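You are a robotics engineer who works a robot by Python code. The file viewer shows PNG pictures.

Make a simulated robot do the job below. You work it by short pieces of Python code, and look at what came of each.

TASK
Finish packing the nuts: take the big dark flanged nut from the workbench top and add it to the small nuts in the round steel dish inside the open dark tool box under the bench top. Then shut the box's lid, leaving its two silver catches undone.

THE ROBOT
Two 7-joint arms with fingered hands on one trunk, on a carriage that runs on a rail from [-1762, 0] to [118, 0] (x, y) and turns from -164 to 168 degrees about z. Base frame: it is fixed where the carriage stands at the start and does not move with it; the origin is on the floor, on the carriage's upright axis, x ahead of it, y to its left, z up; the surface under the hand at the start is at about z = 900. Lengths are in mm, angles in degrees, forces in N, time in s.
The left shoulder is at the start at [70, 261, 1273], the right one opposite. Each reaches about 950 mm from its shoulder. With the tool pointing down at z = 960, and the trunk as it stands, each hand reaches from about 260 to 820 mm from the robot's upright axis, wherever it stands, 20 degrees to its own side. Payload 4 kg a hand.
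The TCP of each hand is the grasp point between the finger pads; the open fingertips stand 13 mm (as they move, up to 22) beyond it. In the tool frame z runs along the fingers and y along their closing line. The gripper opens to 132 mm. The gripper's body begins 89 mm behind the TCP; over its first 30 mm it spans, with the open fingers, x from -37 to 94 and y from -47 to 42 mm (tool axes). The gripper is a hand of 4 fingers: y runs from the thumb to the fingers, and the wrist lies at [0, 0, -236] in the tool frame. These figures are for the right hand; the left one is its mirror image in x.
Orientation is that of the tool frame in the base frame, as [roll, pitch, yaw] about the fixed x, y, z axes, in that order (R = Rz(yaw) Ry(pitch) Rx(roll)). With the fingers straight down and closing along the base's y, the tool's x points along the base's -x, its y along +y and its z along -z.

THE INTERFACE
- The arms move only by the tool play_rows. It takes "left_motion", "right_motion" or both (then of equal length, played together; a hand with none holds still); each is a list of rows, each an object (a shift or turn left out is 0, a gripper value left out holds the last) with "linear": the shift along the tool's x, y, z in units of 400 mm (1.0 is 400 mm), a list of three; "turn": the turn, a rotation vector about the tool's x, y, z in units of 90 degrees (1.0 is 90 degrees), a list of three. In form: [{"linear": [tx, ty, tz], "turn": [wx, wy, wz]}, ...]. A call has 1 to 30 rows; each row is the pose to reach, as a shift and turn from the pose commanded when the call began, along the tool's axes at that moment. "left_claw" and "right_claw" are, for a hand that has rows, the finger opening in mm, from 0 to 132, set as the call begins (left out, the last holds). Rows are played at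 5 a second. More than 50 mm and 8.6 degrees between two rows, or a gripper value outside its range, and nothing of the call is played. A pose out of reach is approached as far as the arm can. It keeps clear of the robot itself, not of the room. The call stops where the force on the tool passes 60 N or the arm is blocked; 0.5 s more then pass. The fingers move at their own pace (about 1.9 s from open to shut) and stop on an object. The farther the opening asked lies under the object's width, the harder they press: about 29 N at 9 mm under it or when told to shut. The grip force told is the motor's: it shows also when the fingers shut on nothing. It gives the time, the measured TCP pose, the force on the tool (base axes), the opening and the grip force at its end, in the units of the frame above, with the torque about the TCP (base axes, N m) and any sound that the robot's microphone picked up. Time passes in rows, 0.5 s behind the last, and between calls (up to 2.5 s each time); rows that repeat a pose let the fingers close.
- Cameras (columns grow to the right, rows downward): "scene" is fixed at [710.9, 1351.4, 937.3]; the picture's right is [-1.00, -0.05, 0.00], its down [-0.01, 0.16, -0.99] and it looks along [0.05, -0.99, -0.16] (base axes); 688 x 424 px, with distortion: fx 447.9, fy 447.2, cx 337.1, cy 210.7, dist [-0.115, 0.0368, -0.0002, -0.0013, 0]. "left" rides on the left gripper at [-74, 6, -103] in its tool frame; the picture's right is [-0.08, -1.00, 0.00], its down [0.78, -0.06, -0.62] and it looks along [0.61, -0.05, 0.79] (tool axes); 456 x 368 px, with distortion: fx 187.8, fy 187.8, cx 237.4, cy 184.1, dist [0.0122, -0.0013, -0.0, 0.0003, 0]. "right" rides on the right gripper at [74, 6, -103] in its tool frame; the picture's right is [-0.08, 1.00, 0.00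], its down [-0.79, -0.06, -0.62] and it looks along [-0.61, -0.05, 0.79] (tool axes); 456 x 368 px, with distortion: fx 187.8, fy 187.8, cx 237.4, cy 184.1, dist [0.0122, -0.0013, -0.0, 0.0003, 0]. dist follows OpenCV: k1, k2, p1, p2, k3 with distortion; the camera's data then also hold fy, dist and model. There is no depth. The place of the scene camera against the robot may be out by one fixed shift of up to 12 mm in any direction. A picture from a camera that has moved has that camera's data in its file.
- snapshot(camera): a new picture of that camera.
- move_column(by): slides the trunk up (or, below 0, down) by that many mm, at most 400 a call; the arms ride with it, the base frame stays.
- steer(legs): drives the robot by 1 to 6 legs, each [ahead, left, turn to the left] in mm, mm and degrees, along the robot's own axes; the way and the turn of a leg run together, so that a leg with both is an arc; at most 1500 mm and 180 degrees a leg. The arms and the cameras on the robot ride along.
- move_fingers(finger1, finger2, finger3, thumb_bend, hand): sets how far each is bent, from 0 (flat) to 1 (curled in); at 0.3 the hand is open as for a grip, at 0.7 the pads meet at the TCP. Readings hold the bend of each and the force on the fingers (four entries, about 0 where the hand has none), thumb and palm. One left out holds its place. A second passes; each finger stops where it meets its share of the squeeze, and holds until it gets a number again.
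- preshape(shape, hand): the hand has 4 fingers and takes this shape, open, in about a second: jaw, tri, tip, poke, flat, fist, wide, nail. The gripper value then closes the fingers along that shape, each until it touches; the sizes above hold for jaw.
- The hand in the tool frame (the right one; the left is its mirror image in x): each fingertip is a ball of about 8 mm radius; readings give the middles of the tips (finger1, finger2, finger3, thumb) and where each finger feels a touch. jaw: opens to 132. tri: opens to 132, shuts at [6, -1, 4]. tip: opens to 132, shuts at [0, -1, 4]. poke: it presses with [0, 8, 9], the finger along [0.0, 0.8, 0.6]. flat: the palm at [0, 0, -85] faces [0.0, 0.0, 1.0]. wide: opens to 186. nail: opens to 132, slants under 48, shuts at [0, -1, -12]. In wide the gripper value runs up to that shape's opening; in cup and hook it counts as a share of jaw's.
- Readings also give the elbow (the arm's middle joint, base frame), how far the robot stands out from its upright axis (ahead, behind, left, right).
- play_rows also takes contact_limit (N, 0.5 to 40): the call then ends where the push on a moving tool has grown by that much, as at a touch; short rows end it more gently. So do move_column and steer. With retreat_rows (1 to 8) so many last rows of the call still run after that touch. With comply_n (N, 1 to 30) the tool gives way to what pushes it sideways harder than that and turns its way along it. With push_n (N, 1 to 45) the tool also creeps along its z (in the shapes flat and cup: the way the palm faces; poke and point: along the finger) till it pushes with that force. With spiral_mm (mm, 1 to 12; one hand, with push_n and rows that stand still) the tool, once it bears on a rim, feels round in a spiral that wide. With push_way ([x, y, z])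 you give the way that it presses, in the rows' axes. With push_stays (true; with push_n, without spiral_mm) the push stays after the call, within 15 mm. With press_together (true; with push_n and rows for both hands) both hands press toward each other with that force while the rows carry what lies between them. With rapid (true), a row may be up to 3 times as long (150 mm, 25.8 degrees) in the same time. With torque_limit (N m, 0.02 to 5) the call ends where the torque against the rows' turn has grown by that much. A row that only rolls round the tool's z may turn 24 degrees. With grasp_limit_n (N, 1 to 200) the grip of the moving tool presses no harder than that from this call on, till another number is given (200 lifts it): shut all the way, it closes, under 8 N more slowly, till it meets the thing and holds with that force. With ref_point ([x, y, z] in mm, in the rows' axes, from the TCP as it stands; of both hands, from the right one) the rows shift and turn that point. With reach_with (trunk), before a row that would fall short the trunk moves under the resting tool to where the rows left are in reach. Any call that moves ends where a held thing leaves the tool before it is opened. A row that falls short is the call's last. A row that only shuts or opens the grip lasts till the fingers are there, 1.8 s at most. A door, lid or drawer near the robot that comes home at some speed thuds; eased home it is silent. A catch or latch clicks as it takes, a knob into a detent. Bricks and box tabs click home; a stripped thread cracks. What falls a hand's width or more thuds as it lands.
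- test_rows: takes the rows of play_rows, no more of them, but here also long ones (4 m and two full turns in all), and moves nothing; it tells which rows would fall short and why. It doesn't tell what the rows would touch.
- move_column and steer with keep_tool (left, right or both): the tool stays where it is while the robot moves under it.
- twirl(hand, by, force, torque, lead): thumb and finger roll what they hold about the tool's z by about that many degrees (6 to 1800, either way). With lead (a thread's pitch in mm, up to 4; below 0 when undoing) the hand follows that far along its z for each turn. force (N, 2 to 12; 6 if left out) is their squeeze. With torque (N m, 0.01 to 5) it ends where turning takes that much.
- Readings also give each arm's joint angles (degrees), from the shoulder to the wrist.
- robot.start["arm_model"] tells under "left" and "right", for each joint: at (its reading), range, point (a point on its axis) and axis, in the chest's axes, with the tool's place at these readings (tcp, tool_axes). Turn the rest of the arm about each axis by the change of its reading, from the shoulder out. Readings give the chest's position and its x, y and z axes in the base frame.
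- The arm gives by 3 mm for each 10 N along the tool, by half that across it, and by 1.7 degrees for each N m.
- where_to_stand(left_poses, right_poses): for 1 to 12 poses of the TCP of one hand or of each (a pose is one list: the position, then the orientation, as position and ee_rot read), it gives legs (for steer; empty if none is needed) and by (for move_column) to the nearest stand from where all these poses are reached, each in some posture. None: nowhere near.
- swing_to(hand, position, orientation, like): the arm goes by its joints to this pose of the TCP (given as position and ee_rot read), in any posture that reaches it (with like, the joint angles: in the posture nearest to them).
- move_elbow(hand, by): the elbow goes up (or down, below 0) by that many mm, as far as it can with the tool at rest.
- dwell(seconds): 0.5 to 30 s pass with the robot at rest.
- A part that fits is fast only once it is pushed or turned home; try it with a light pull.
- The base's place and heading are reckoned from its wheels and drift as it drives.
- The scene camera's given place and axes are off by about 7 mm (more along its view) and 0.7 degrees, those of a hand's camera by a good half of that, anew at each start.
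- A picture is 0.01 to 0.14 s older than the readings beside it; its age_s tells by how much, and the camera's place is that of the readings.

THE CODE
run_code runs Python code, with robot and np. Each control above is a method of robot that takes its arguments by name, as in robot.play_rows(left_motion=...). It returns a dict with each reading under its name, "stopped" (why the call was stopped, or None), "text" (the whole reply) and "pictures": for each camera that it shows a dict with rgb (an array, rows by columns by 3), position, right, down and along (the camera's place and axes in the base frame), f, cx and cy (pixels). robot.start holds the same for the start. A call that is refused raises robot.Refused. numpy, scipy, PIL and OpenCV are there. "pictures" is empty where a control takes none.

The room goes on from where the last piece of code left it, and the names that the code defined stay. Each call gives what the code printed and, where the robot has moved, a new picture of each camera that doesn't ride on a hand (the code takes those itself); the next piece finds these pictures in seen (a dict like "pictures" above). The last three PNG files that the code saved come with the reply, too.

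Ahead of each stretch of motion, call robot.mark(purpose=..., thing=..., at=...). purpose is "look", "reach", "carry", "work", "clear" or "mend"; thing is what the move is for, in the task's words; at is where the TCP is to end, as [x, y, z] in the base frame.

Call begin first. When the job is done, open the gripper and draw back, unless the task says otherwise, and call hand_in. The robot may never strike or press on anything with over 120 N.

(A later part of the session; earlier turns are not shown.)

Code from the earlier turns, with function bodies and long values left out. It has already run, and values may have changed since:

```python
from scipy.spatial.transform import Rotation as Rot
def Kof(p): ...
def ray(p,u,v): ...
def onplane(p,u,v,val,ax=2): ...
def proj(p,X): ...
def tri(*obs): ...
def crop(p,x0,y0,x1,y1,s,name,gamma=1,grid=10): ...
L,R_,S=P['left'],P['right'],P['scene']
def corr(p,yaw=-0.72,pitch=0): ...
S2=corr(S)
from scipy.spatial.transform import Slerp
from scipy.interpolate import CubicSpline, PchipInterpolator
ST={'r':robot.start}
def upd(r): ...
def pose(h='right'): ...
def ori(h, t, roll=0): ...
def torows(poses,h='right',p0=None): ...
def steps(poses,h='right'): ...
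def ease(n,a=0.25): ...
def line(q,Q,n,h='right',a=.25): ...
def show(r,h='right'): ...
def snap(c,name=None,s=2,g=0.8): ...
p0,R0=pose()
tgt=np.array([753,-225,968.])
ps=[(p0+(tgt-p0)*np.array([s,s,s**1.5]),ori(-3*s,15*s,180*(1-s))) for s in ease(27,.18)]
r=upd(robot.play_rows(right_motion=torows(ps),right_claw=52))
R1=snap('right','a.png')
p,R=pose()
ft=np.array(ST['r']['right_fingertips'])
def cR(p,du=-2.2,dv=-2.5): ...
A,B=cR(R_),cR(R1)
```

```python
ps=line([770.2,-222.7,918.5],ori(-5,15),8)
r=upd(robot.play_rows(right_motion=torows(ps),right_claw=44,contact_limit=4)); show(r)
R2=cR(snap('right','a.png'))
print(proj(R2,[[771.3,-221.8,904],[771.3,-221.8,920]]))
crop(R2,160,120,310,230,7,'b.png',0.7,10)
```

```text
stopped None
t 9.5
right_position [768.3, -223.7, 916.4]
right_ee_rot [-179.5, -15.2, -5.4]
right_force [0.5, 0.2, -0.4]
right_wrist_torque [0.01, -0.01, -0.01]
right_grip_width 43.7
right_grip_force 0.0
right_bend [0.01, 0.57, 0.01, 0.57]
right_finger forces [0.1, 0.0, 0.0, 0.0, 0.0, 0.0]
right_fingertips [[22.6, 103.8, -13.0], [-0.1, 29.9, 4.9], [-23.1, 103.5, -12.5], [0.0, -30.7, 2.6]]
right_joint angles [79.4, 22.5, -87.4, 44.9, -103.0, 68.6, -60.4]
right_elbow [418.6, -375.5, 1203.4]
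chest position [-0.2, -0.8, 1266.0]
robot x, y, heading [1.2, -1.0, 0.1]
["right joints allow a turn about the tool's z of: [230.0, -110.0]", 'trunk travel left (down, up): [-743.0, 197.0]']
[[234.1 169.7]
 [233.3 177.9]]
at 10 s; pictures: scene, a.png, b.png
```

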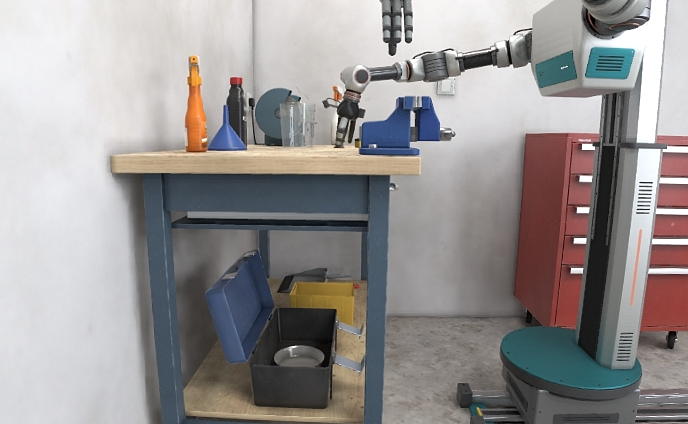

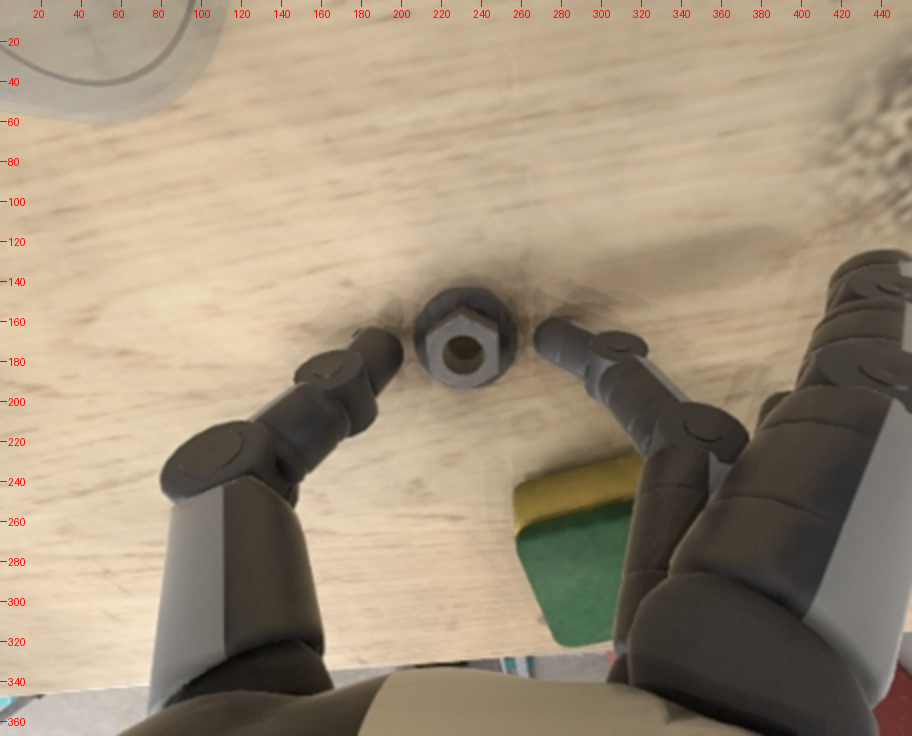

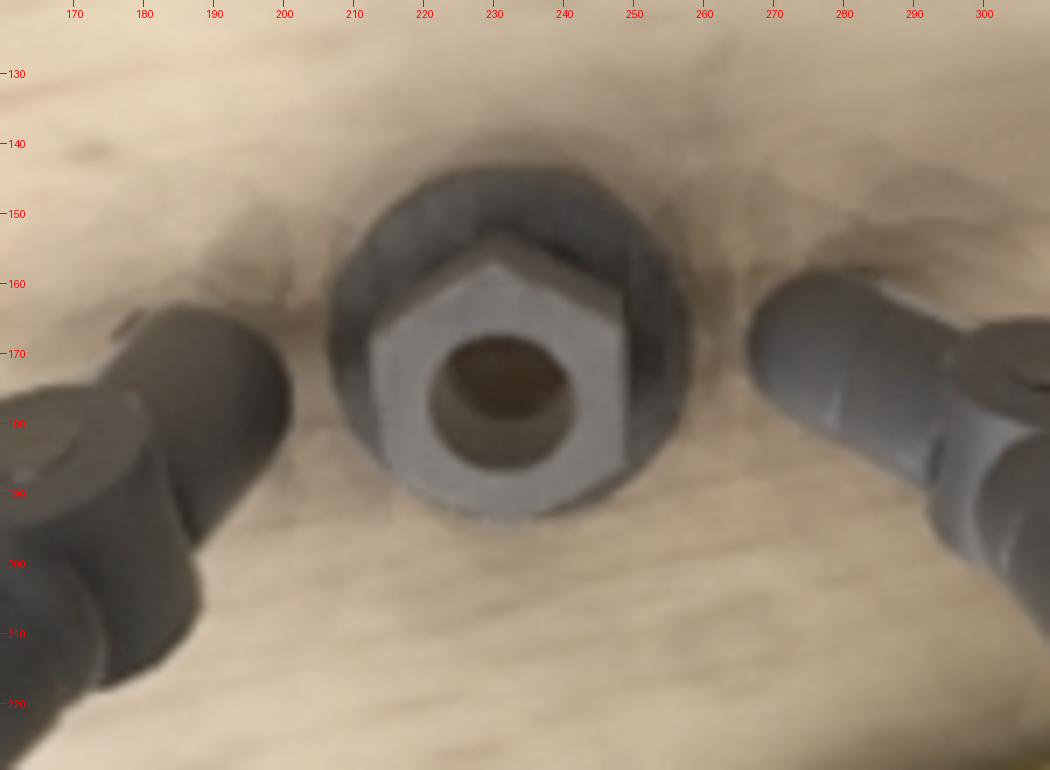

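```python
r=upd(robot.play_rows(right_motion=[dict(linear=[0,0,0],turn=[0,0,0])],right_claw=0,grasp_limit_n=12)); show(r)
R3=cR(snap('right'))
crop(R3,160,120,310,230,7,'b.png',0.7,10)
```

```text
stopped None
t 11.4
right_position [769.6, -223.6, 917.7]
right_ee_rot [-179.8, -15.1, -5.3]
right_force [-1.7, -1.4, 1.9]
right_wrist_torque [-0.05, -0.02, 0.03]
right_grip_width 22.5
right_grip_force 5.2
right_bend [0.14, 0.64, 0.14, 0.62]
right_finger forces [0.1, 5.4, 0.0, 0.1, 6.2, 0.1]
right_fingertips [[23.7, 89.6, -2.8], [0.0, 17.7, 4.7], [-22.9, 89.7, -3.1], [-0.4, -21.1, 2.8]]
right_joint angles [79.5, 22.6, -87.5, 45.0, -103.0, 68.6, -60.3]
right_elbow [418.6, -375.5, 1203.4]
chest position [-0.6, -0.8, 1266.0]
robot x, y, heading [1.2, -1.0, 0.1]
["right joints allow a turn about the tool's z of: [230.0, -110.0]", 'trunk travel left (down, up): [-743.0, 197.0]']
at 11 s; pictures: scene, b.png
```

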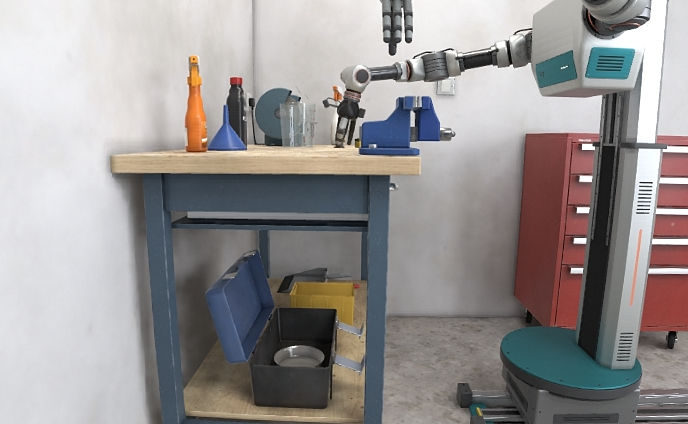

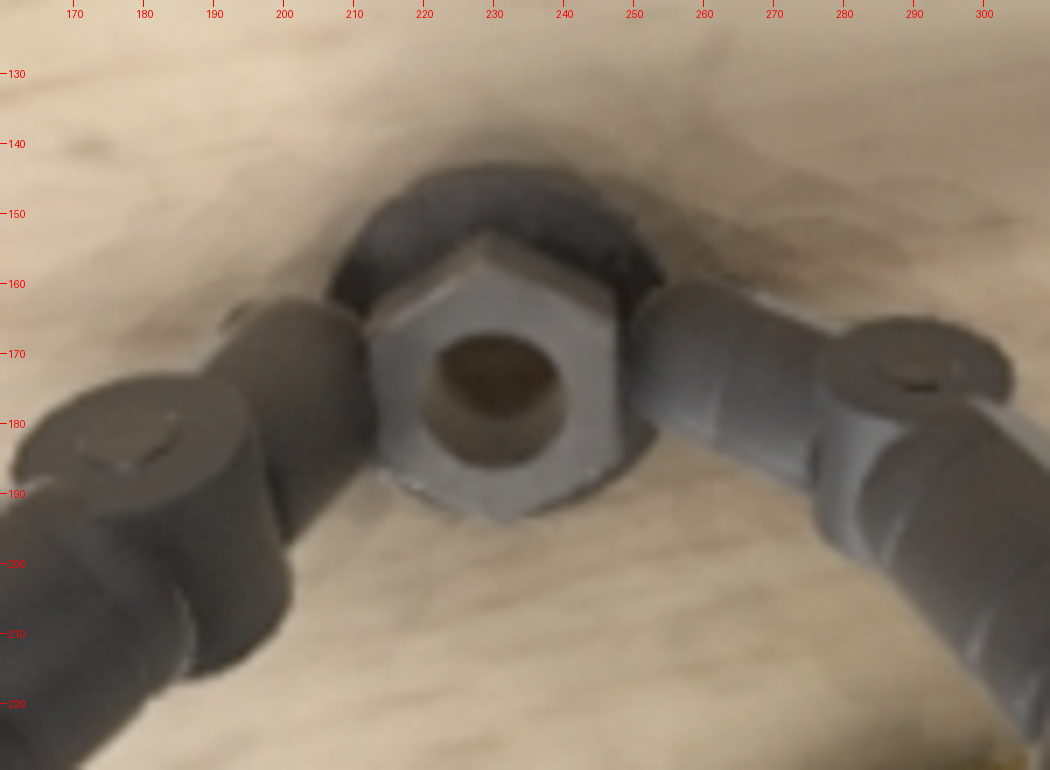

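```python
for n,uv in dict(plank=(35,97),plank2=(65,155),green=(85,135),green2=(135,145),red=(152,148),bike=(50,160)).items(): print(n,onplane(L,*uv,0),onplane(L,*uv,400))
print('vise front',onplane(L,220,171,950),onplane(L,180,162,950),onplane(L,265,166,950),onplane(S2,456,135,330,1))
AM=robot.start['arm_model']
def fk(q,h='right'):
    m=AM[h]; pts=[np.array(x,float) for x in m['point']]+[np.array(m['tcp'],float)]; ax=[np.array(a,float) for a in m['axis']]
    Rt=Rot.from_matrix(np.array(m['tool_axes']).T)
    for i in range(7):
        Q=Rot.from_rotvec(ax[i]/np.linalg.norm(ax[i])*np.radians(q[i]-m['at'][i]))
        for j in range(i+1,8): pts[j]=pts[i]+Q.apply(pts[j]-pts[i])
        for j in range(i+1,7): ax[j]=Q.apply(ax[j])
        Rt=Q*Rt
    return pts,Rt
from scipy.optimize import least_squares
def ik(p,R,q0,chest,H,h='right'):
    C=Rot.from_euler('z',H,degrees=True); pl=C.inv().apply(np.array(p)-chest); Rl=C.inv()*R
    rg=np.array(AM[h]['range']); q=np.array(q0,float)
    def f(x):
        pts,Rt=fk(x,h); return np.r_[pts[7]-pl,300*(Rt.inv()*Rl).as_rotvec(),0.02*(x-q0)]
    s=least_squares(f,np.clip(q,rg[:,0]+.1,rg[:,1]-.1),bounds=(rg[:,0],rg[:,1]))
    pts,_=fk(s.x,h); return s.x,C.apply(pts[3])+chest,C.apply(pts[5])+chest,np.linalg.norm(s.fun[:6])
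q=np.array(ST['r']['right_joint angles']); print(fk(q)[0][7]+[0,0,1266])
ch=np.array([0,0,1266.])
for p_,h_,t_ in [((765,-222,980),-5,15),((650,-200,1010),-5,20),((520,-150,1020),-10,30),((470,-130,1020),-10,35)]:
    q,e,w,err=ik(p_,ori(h_,t_),q,ch,0); print(p_,q,e,w,round(err,1),'turned',Rot.from_euler('z',30,degrees=True).apply([p_,e,w]).round().tolist())
ch=np.array([118,0,680.])
for p_,h_,t_ in [((620,130,450),15,40),((760,150,470),10,35),((860,160,440),5,20),((870,160,310),0,15),((860,160,470),10,40),((1040,150,590),10,75)]:
    q,e,w,err=ik(p_,ori(h_,t_),q,ch,30); print(p_,q,e,w,round(err,1))
```

```text
plank [ 302.9 1523.6    0. ] [ 429.3 1134.   400. ]
plank2 [-103.2 1537.9    0. ] [ 152.9 1143.8  400. ]
green [  72.9 1323.8    0. ] [272.8 998.  400. ]
green2 [ 23.3 997.2   0. ] [239.  775.7 400. ]
red [  8.8 879.4   0. ] [229.1 695.6 400. ]
bike [-157.4 1671.3    0. ] [ 116.  1234.6  400. ]
vise front [492.5 321.5 950. ] [506.8 396.5 950. ] [510.7 236.5 950. ] [483.9 330.  945.7]
[ 770.1 -224.   917.5]
(765, -222, 980) [  84.6   24.6  -87.1   50.  -102.    74.5  -58.4] [ 420.3 -387.8 1234.5] [ 704.  -216.7 1208.3] 0.0 turned [[774.0, 190.0, 980.0], [558.0, -126.0, 1235.0], [718.0, 164.0, 1208.0]]
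(650, -200, 1010) [  87.1   38.2  -88.    88.5 -108.9   78.9  -33.1] [ 381.8 -466.8 1251.2] [ 569.4 -193.  1232.1] 0.0 turned [[663.0, 152.0, 1010.0], [564.0, -213.0, 1251.0], [590.0, 118.0, 1232.0]]
(520, -150, 1020) [  86.8   37.2  -87.9  119.8 -122.1   92.6    1.5] [ 385.4 -461.2 1249.8] [ 403.5 -129.5 1224.7] 0.0 turned [[525.0, 130.0, 1020.0], [564.0, -207.0, 1250.0], [414.0, 90.0, 1225.0]]
(470, -130, 1020) [  86.1   32.   -89.   129.5 -127.1  101.    13.7] [ 401.8 -432.  1244. ] [ 336.4 -106.5 1213.6] 0.0 turned [[472.0, 122.0, 1020.0], [564.0, -173.0, 1244.0], [345.0, 76.0, 1214.0]]
(620, 130, 450) [  87.7   31.1  -89.2  126.8 -130.   103.8   15.6] [ 682.  -167.   667.2] [473.2  90.6 631. ] 0.0
(760, 150, 470) [  89.1   36.4  -85.6  102.4 -124.7   91.    -5.5] [ 682.9 -201.7  677.7] [626.4 126.4 663.6] 0.0
(860, 160, 440) [  85.2   30.7  -80.6   68.9 -114.1   85.7  -27.5] [ 681.4 -165.   656.7] [779.4 152.9 662.1] 0.0
(870, 160, 310) [  75.1   25.6  -81.5   55.  -115.3   76.4  -28.6] [ 669.1 -136.8  594.7] [808.7 160.  538.3] 0.0
(860, 160, 470) [  86.3   35.9  -82.6   88.1 -131.2   82.4  -17.3] [ 682.6 -198.7  663.3] [710.3 133.6 651. ] 0.0
(1040, 150, 590) [  90.3   35.7  -85.2   74.  -161.    61.1  -14.4] [ 683.  -197.1  684.4] [815.1 110.3 651.1] 0.0
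at 11 s; pictures: none, as the robot has not moved
```

```python
def path(wps,n,h='right',a=.25,w=3.0):
    p,R=pose(h); Ps=[p]+[np.array(x[0],float) for x in wps]; Rs=[R]+[x[1] for x in wps]
    d=[max(np.linalg.norm(Ps[i+1]-Ps[i]),w*np.degrees((Rs[i].inv()*Rs[i+1]).magnitude()),1e-3) for i in range(len(Ps)-1)]
    u=np.r_[0,np.cumsum(d)];u/=u[-1]
    f=PchipInterpolator(u,np.array(Ps)); sl=Slerp(u,Rot.concatenate(Rs))
    return [(f(s),sl(min(s,1.))) for s in ease(n,a)]
pr=path([([767,-223,965],ori(-5,15)),([660,-205,1060],ori(-10,27)),([505,-170,1110],ori(-15,42))],15,a=.3)
pl=line([360,420,1085],pose('left')[1],15,'left',a=.3)
print(steps(pr),steps(pl,'left'),pr[0][0],pr[1][0],pr[2][0])
t=robot.test_rows(right_motion=torows(pr),left_motion=torows(pl,'left')); print(t['text'])
if 'every row' in t['text']:
    robot.mark(purpose='carry',thing='big dark flanged nut',at=[505,-170,1110])
    r=upd(robot.play_rows(right_motion=torows(pr),left_motion=torows(pl,'left'))); show(r); print(r['left_position'],r['left_elbow'],r['stands out'])
    R4=cR(snap('right','a.png')); L1=snap('left','b.png')
```

```text
[34.5  2.9] [25.3  0. ] [ 769.5 -223.6  926.3] [ 768.9 -223.4  941.9] [ 767.3 -223.1  962.3]
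every row is in reach
left fingertips at the last pose, as now bent (base frame): [[384.0, 494.0, 1079.0], [361.0, 494.0, 1079.0], [338.0, 494.0, 1079.0], [361.0, 344.0, 1080.0]]
right fingertips at the last pose, as now bent (base frame): [[497.0, -262.0, 1127.0], [504.0, -189.0, 1106.0], [463.0, -253.0, 1096.0], [512.0, -151.0, 1107.0]]
stopped None
t 14.9
right_position [503.7, -172.4, 1109.4]
right_ee_rot [-179.8, -41.8, -15.0]
right_force [0.3, 0.3, -0.4]
right_wrist_torque [0.03, 0.01, -0.01]
right_grip_width 19.5
right_grip_force 5.4
right_bend [0.26, 0.65, 0.26, 0.63]
right_finger forces [0.0, 4.4, 0.0, 0.0, 4.5, 0.0]
right_fingertips [[23.3, 77.7, 4.3], [0.2, 16.2, 4.8], [-22.7, 77.9, 2.9], [0.7, -21.0, 3.7]]
right_joint angles [99.0, 37.4, -88.2, 129.1, -120.6, 101.8, 12.0]
right_elbow [380.1, -461.0, 1316.4]
chest position [-0.4, -0.8, 1266.2]
robot x, y, heading [1.2, -1.0, 0.1]
["left joints allow a turn about the tool's z of: [110.0, -220.0]", "right joints allow a turn about the tool's z of: [170.0, -200.0]", 'trunk travel left (down, up): [-743.0, 197.0]']
[362.4, 420.7, 1084.6] [111.5, 634.1, 1268.9] [528.0, 1972.0, 703.0, 528.0]
at 15 s; pictures: scene, a.png, b.png
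```

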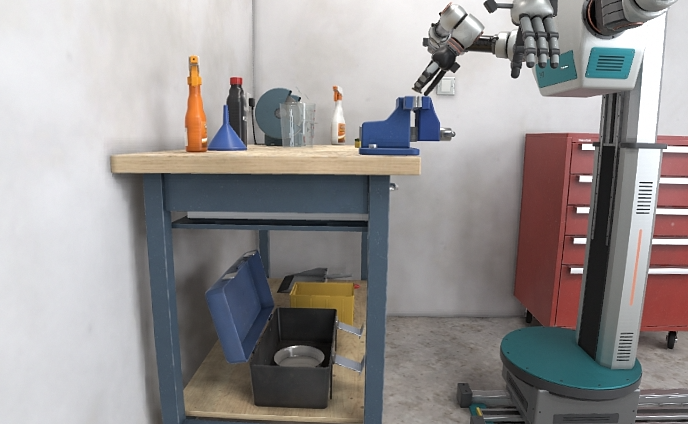

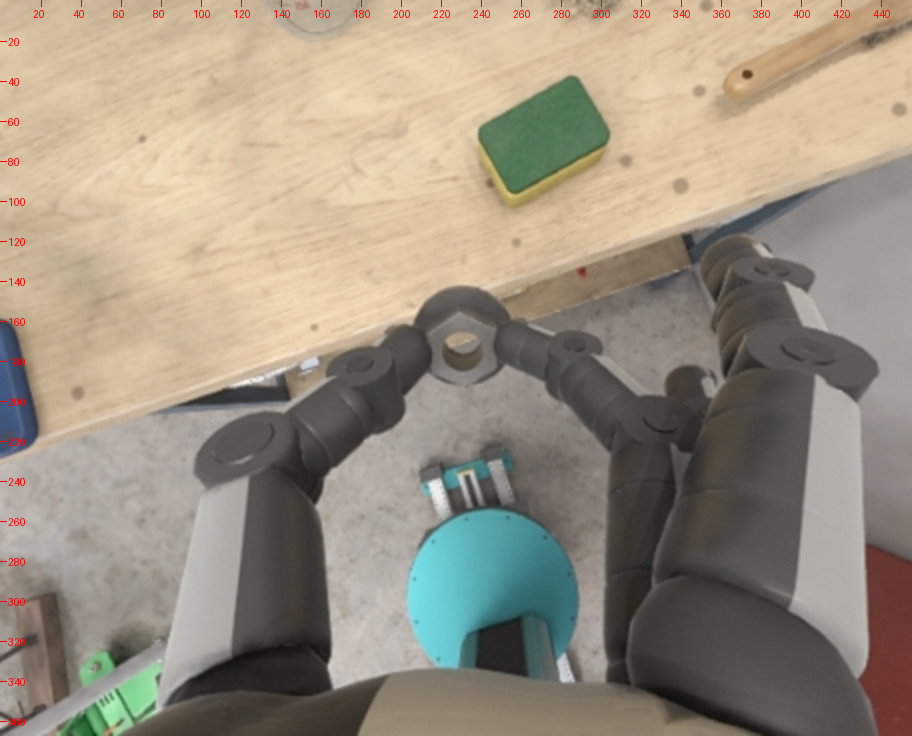

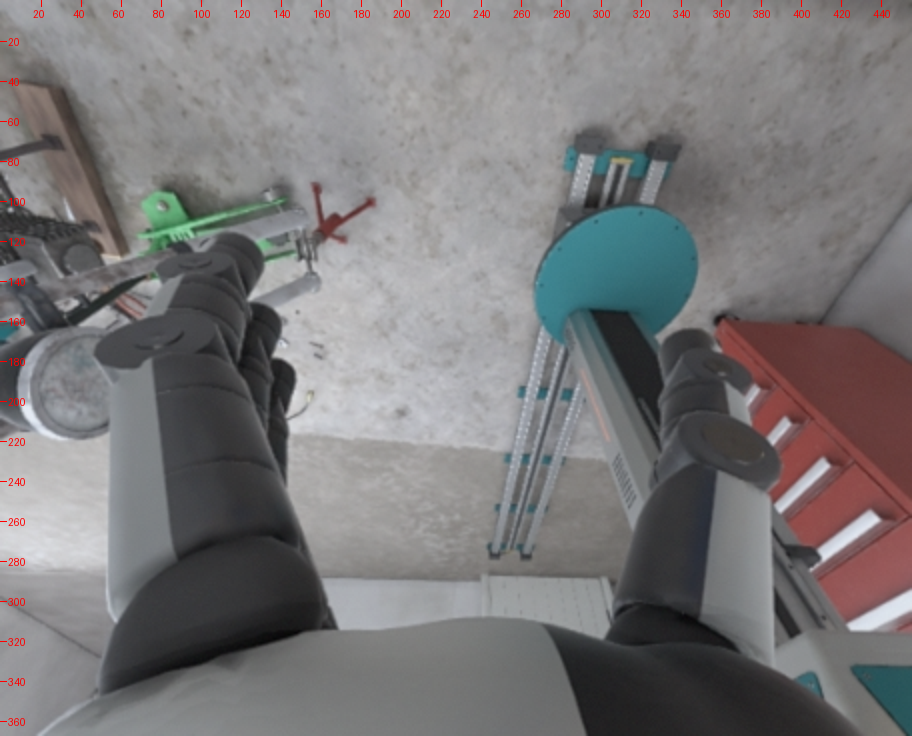

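```python
crop(L,0,80,180,260,5,'a.png',0.8)
crop(L1,0,30,200,230,5,'b.png',0.8)
crop(R4,160,120,310,230,7,'c.png',0.7,10)
print(tri((L,150,130),(L1,157,92)),tri((L,79,133),(L1,80,100)))
for uv in [(185,100),(158,141),(150,107),(163,113)]: print(onplane(L1,*uv,0),onplane(L1,*uv,350))
```

```text
(array([146.2, 867.2,  -2.3]), [0.7, 0.7]) (array([  45.2, 1402.5,  -75.6]), [16.6, 16.6])
[116.3 710.    0. ] [210.9 626.2 350. ]
[-162.6  917.3    0. ] [ 14.2 772.4 350. ]
[ 58.9 924.7   0. ] [170.4 777.6 350. ]
[ 29.2 852.5  -0. ] [149.5 726.6 350. ]
at 15 s; pictures: a.png, b.png, c.png
```

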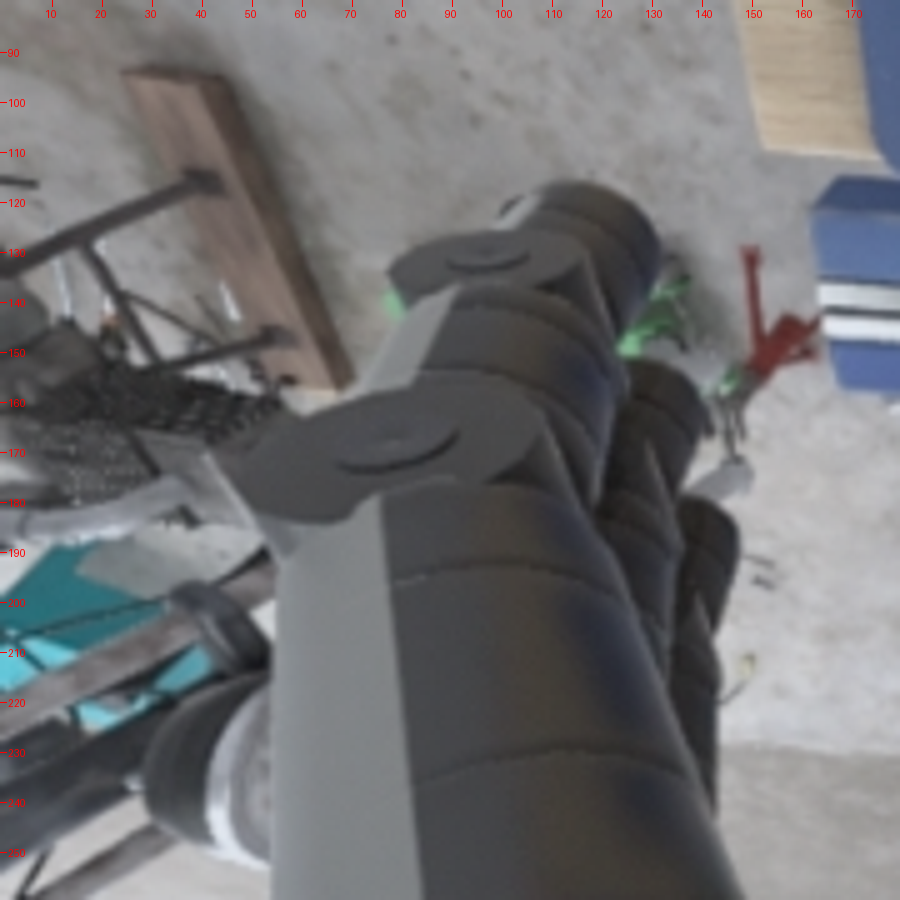

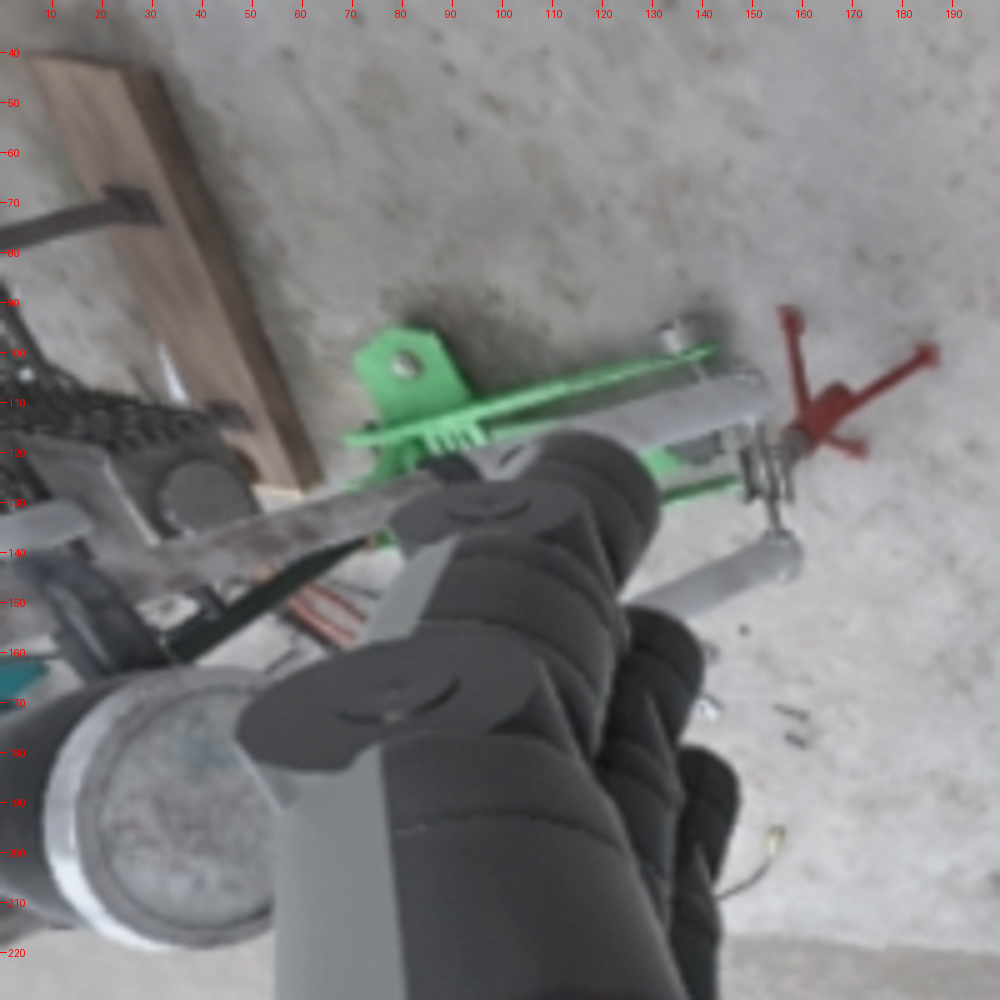

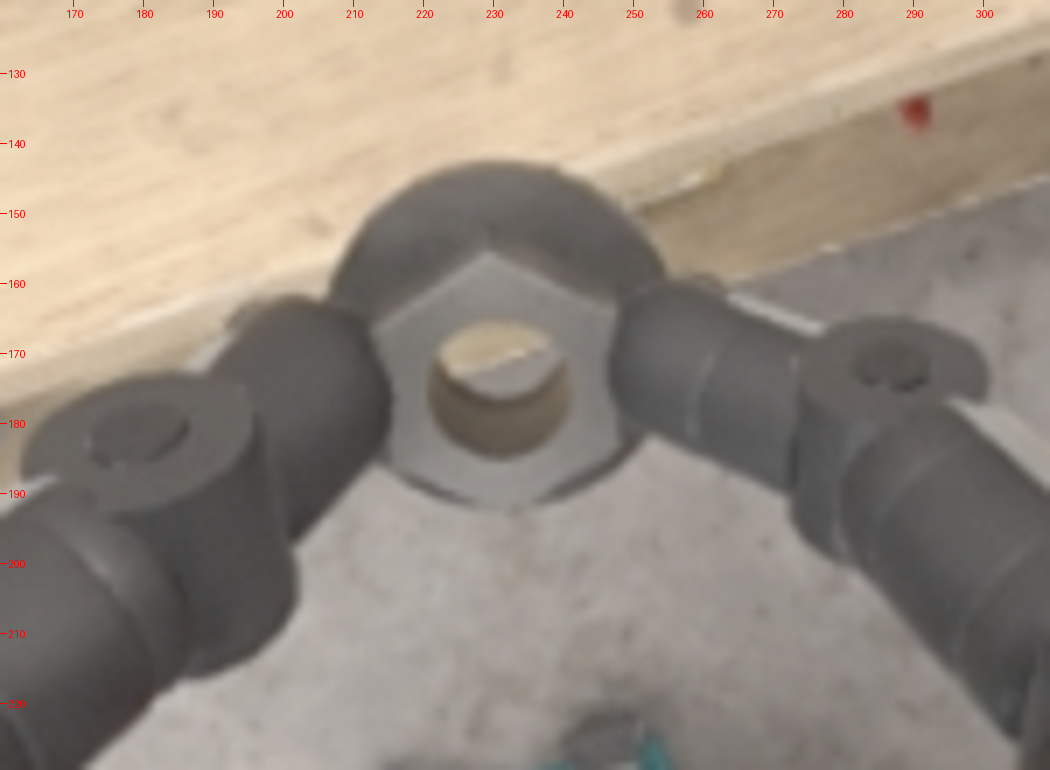

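```python
robot.mark(purpose='carry',thing='big dark flanged nut',at=[504,-172,420])
r=upd(robot.move_column(by=-400)); print(r['stopped'],r['right_position'],r['right_grip_width'])
R5=cR(snap('right','a.png'))
if not r['stopped']:
    r=upd(robot.move_column(by=-288)); show(r)
    R6=cR(snap('right','b.png')); crop(R6,160,120,310,230,7,'c.png',0.7,10)
```

```text
None [504.4, -172.9, 710.7] 19.5
stopped None
t 25.2
right_position [504.5, -171.2, 419.9]
right_ee_rot [-179.7, -42.1, -15.1]
right_force [-0.7, 0.7, -0.4]
right_wrist_torque [0.02, 0.0, 0.02]
right_grip_width 19.5
right_grip_force 5.2
right_bend [0.25, 0.65, 0.25, 0.63]
right_finger forces [0.0, 4.7, 0.0, 0.0, 4.6, 0.0]
right_fingertips [[23.4, 79.0, 3.4], [0.2, 16.2, 4.8], [-22.0, 79.2, 3.3], [0.7, -21.0, 3.7]]
right_joint angles [98.9, 37.2, -89.0, 129.4, -121.3, 101.5, 12.8]
right_elbow [381.2, -459.9, 632.0]
chest position [0.2, 0.1, 581.3]
robot x, y, heading [1.2, -1.0, 0.1]
['trunk travel left (down, up): [-58.0, 882.0]']
at 25 s; pictures: scene, a.png, b.png, c.png
```

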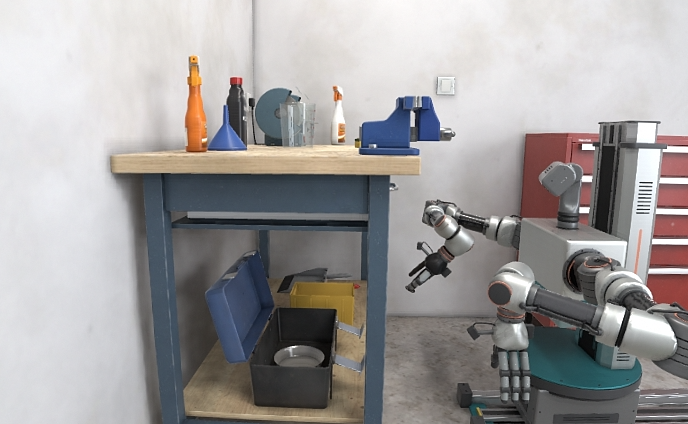

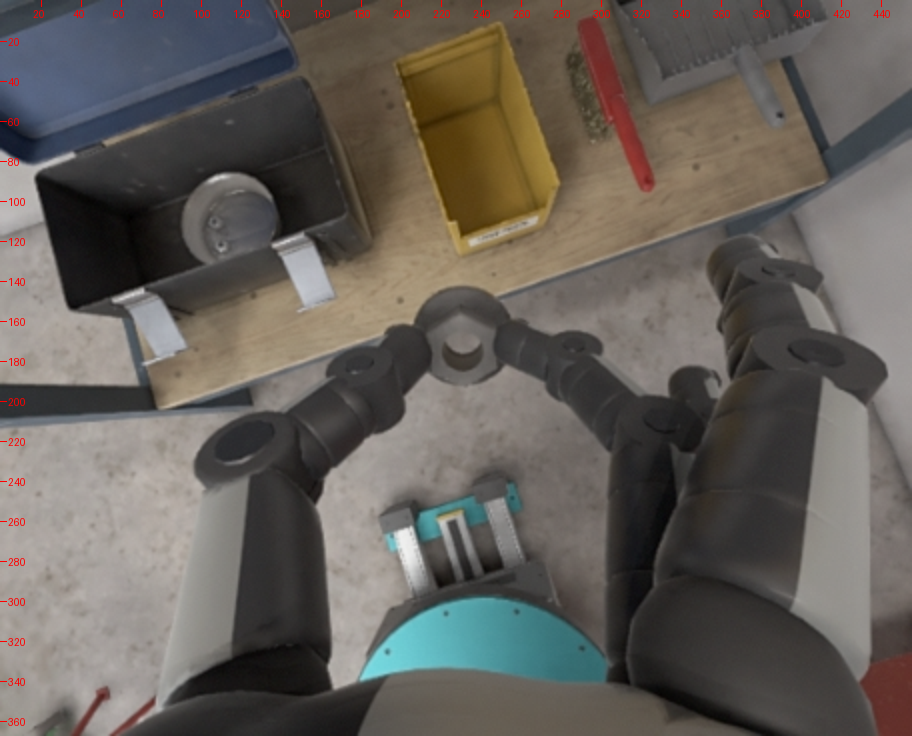

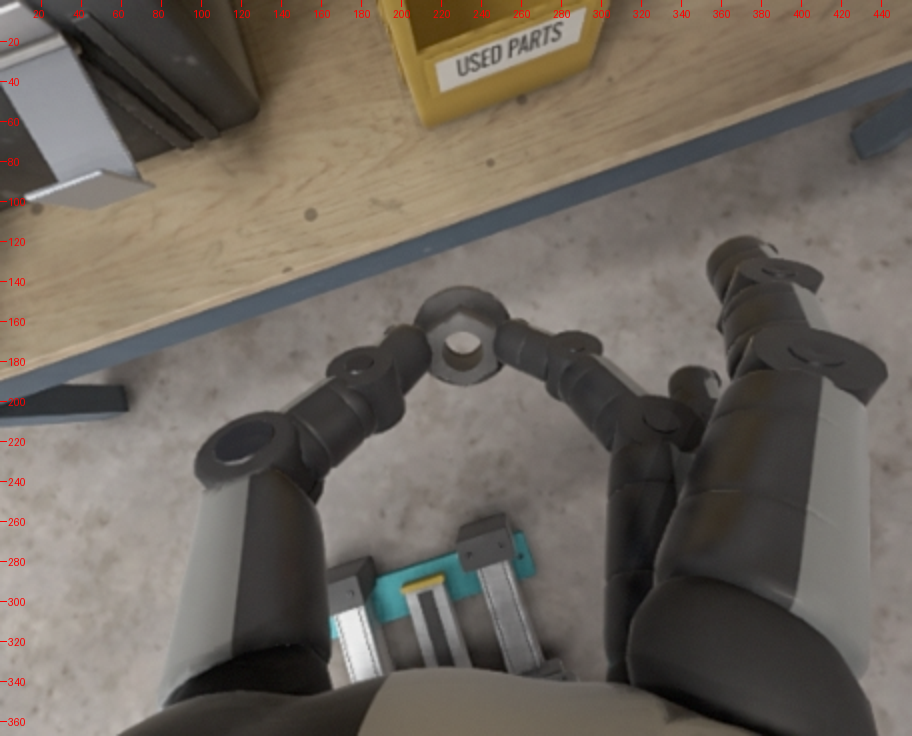

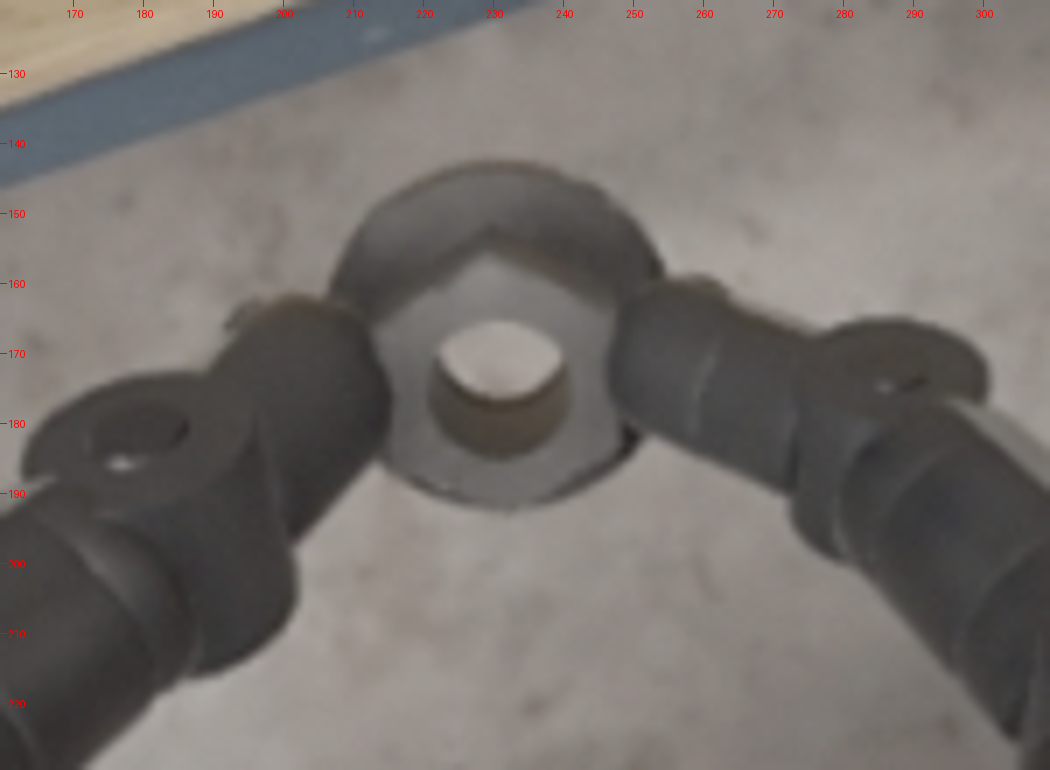

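```python
crop(R5,0,0,200,200,6,'a.png',0.6)
Sx=corr(snap('scene')); crop(Sx,195,240,375,415,7,'b.png',0.6)
print('knot',tri((R5,199.5,149),(R6,154,106.5)), tri((R5,126.5,148),(R6,17,103.5)))
print('catch tip',tri((R5,167,148),(R6,76,91.5)))
print('rim BL',tri((R5,17.5,86.5),(Sx,249.5,364)))
print('rim FL',tri((R5,33,153),(Sx,329,367)))
print('rim BR',tri((R5,151,37),(Sx,275.5,307.5)))
print('rim FR',tri((R5,174.5,105),(Sx,336,309)))
print('dish',tri((R5,114,109),(Sx,299,357)))
```

```text
knot (array([668.4, -80.5, 261.5]), [2.0, 2.0]) (array([749.7, 139.4, 257.2]), [0.6, 0.6])
catch tip (array([685.2,  -4.6, 317.3]), [0.9, 0.9])
rim BL (array([968.3, 319.5, 365.9]), [9.3, 9.3])
rim FL (array([769.9, 319.2, 368.4]), [3.1, 3.1])
rim BR (array([971.4, -67.7, 368.1]), [6.9, 6.9])
rim FR (array([769.6, -72.7, 368.3]), [2.8, 2.8])
dish (array([869. , 125. , 290.4]), [6.0, 6.0])
at 25 s; pictures: a.png, b.png
```

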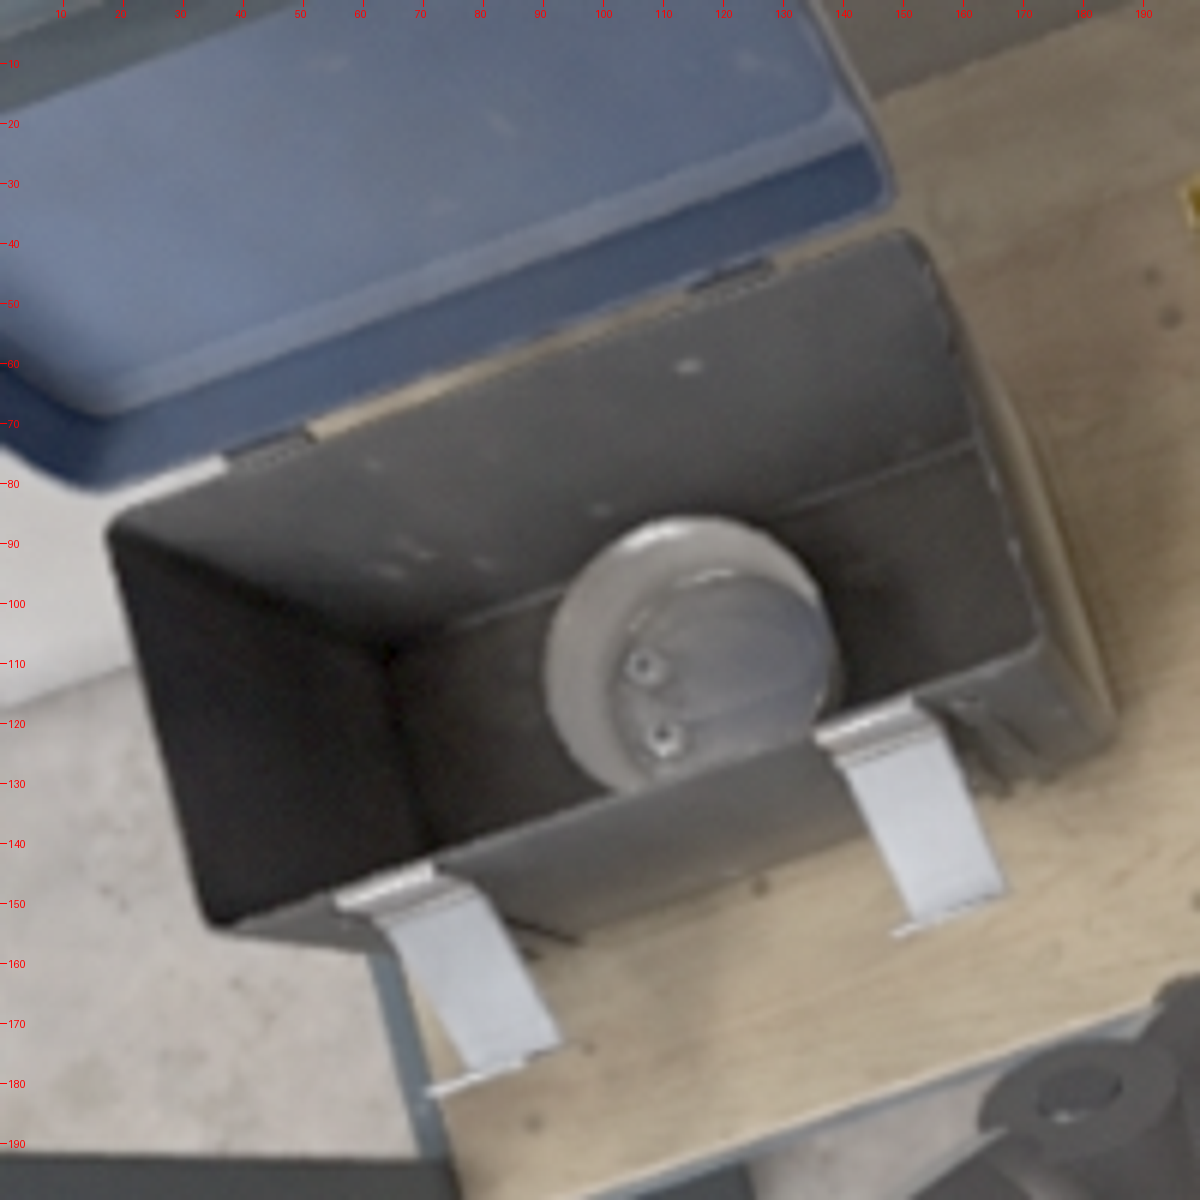

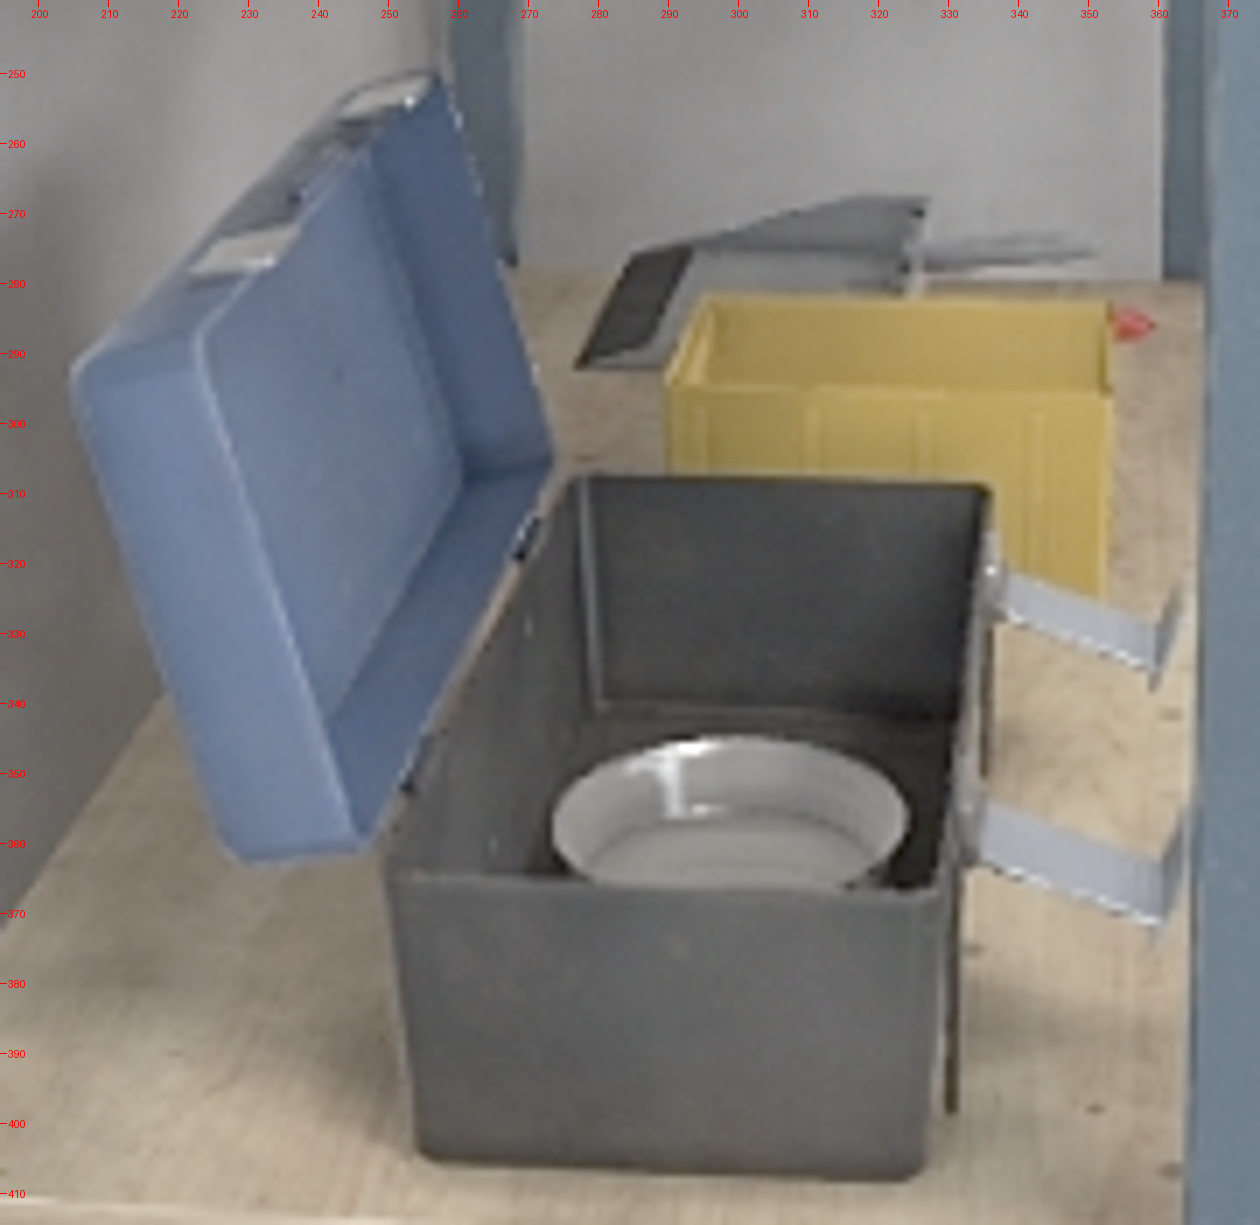

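```python
S3=snap('scene'); crop(S3,395,190,485,305,9,'a.png',0.7,5)
p,R=pose(); nutc=p+R.apply([0,-2,8]); print(nutc,proj(corr(S3),nutc))
def adj(p,x):
    q=dict(p);Q=Rot.from_rotvec(np.radians(x[3:6]))
    for k in['right','down','along']: q[k]=Q.apply(p[k])
    q['position']=np.array(p['position'])+x[:3]; return q
def adjl(p,x):
    M=np.array([p['right'],p['down'],p['along']]).T
    return adj(p,np.r_[M@x[:3],M@x[3:6]])
def model(b):
    xf,xb,yl,yr,zr,zs,dx,dy,dz,dr=b[:10]
    return dict(BL=[xb,yl,zr],FL=[xf,yl,zr],BR=[xb,yr,zr],FR=[xf,yr,zr])
ob5=dict(BL=(17,86.5),FL=(33.5,155),BR=(151.5,36.5),FR=(174.5,106.5))
obS=dict(BL=(248.8,364),FL=(329.5,366.8),BR=(276,307.3),FR=(336.3,309))
d5=[(90.3,110),(97,93),(114,85.3),(130,91),(139,107),(95,126)]
dS=[(273.3,356.5),(324.3,356.5),(299,344.5),(282,347.8),(316,348),(278,364.5),(320,364.5)]
def res(x):
    s=adj(S3,x[:6]); a=adjl(R5,x[6:12]); a6=adjl(R6,x[6:12]); b=x[12:]; m=model(b); o=[]
    for k in m: o+=list((proj(a,m[k])[0]-ob5[k])/1.0)+list((proj(s,m[k])[0]-obS[k])/0.7)
    for c,l in((a,d5),(s,dS)):
        for uv in l: o.append((np.linalg.norm(onplane(c,*uv,b[8])[:2]-b[6:8])-b[9])/2.5)
    o+=list((proj(s,[771.3,-221.8,904])[0]-(338.6,147))/0.7)
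    o+=list((proj(s,nutc)[0]-(409.5,289))/1.5)
    o+=list((proj(s,[579,450,902])[0]-(420.5,156.5))/2)
    o.append((onplane(s,110.5,155,450,1)[2]-902)/3)
    for u5,u6 in [((199.5,149),(154,106.5)),((126.5,147.3),(17,103.5))]:
        o+=list((onplane(a,*u5,b[5])-onplane(a6,*u6,b[5]))[:2]/3)
    o+=list((proj(s,onplane(a,126.5,147.3,b[5]))[0]-(333.3,375))/1.5)
    o+=list(x[:3]/8)+list(x[3:6]/0.7)+list(x[6:9]/2)+list(x[9:12]/0.3)
    return np.array(o)
x0=np.r_[0,0,0,0,0,-.7,np.zeros(6),770,970,320,-70,368,258,869,125,290,76]
sol=least_squares(res,x0); print(sol.x,sol.cost); print(sol.fun)
XS=sol.x[:6]; XH=sol.x[6:12]; BX=sol.x[12:]
Sc=adj(S3,XS); yl,yr=BX[2],BX[3]
for n,uv in dict(rimfront=(222.3,287),topfront=(204,292),rimback=(246.3,361),topback=(227,363)).items(): print(n,onplane(Sc,*uv,yl,1))
for n,uv in dict(rimfront=(257.3,250),rimback=(273.6,305.5)).items(): print('far',n,onplane(Sc,*uv,yr,1))
print('hinge',onplane(Sc,252.5,352,230,1))
for y in [400,370,300]: print('under',onplane(Sc,367,231,y,1),'shelf',onplane(Sc,363,418,y,1))
a=adjl(R5,XH)
print('small nuts',onplane(a,106.7,110.3,BX[5]+12),onplane(a,110,122,BX[5]+12),'bin',onplane(a,197,30,380),onplane(a,222,110,380))
print('leg',onplane(a,78,203,BX[5]))
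```

```text
[ 510.2 -170.6  414. ] [[410.9 287.7]]
[ -3.7  -3.8   1.2   0.1   0.7  -0.5  -0.4  -0.5  -0.4   0.3  -0.6   0.2
 765.3 967.3 322.9 -67.1 371.9 253.4 865.5 128.1 295.9  76.5] 10.924768663750053
[-1.  -1.2  0.5 -0.1  1.   0.7 -0.8  0.5  0.3  0.2  0.3 -0.4 -0.2  0.7
 -0.3 -0.1 -0.5  0.3 -0.2 -0.9  0.4  0.1 -0.1 -0.6  0.9  0.8 -1.1 -0.3
  1.1 -0.4  0.3  0.1 -0.4  0.2  0.3 -0.8  0.2 -1.  -0.2 -0.7  0.2 -0.6
 -0.5 -0.5  0.1  0.1  1.  -0.7 -0.2 -0.3 -0.2  0.9 -1.9  0.6]
rimfront [1028.   322.9  574.9]
topfront [1074.7  322.9  560.2]
rimback [974.4 322.9 379.7]
topback [1024.6  322.9  371.5]
far rimfront [1027.3  -67.1  568.8]
far rimback [976.  -67.1 377.2]
hinge [980.4 230.  357.1]
under [681.6 400.  739.1] shelf [678.4 400.  282.7]
under [680.8 370.  732.8] shelf [677.5 370.  261.9]
under [678.9 300.  718. ] shelf [675.4 300.  213.5]
small nuts [892.6 169.2 265.4] [852.1 169.6 265.4] bin [ 933.5 -185.6  380. ] [ 712.5 -181.1  380. ]
leg [639.  350.6 253.4]
at 25 s; pictures: a.png
```

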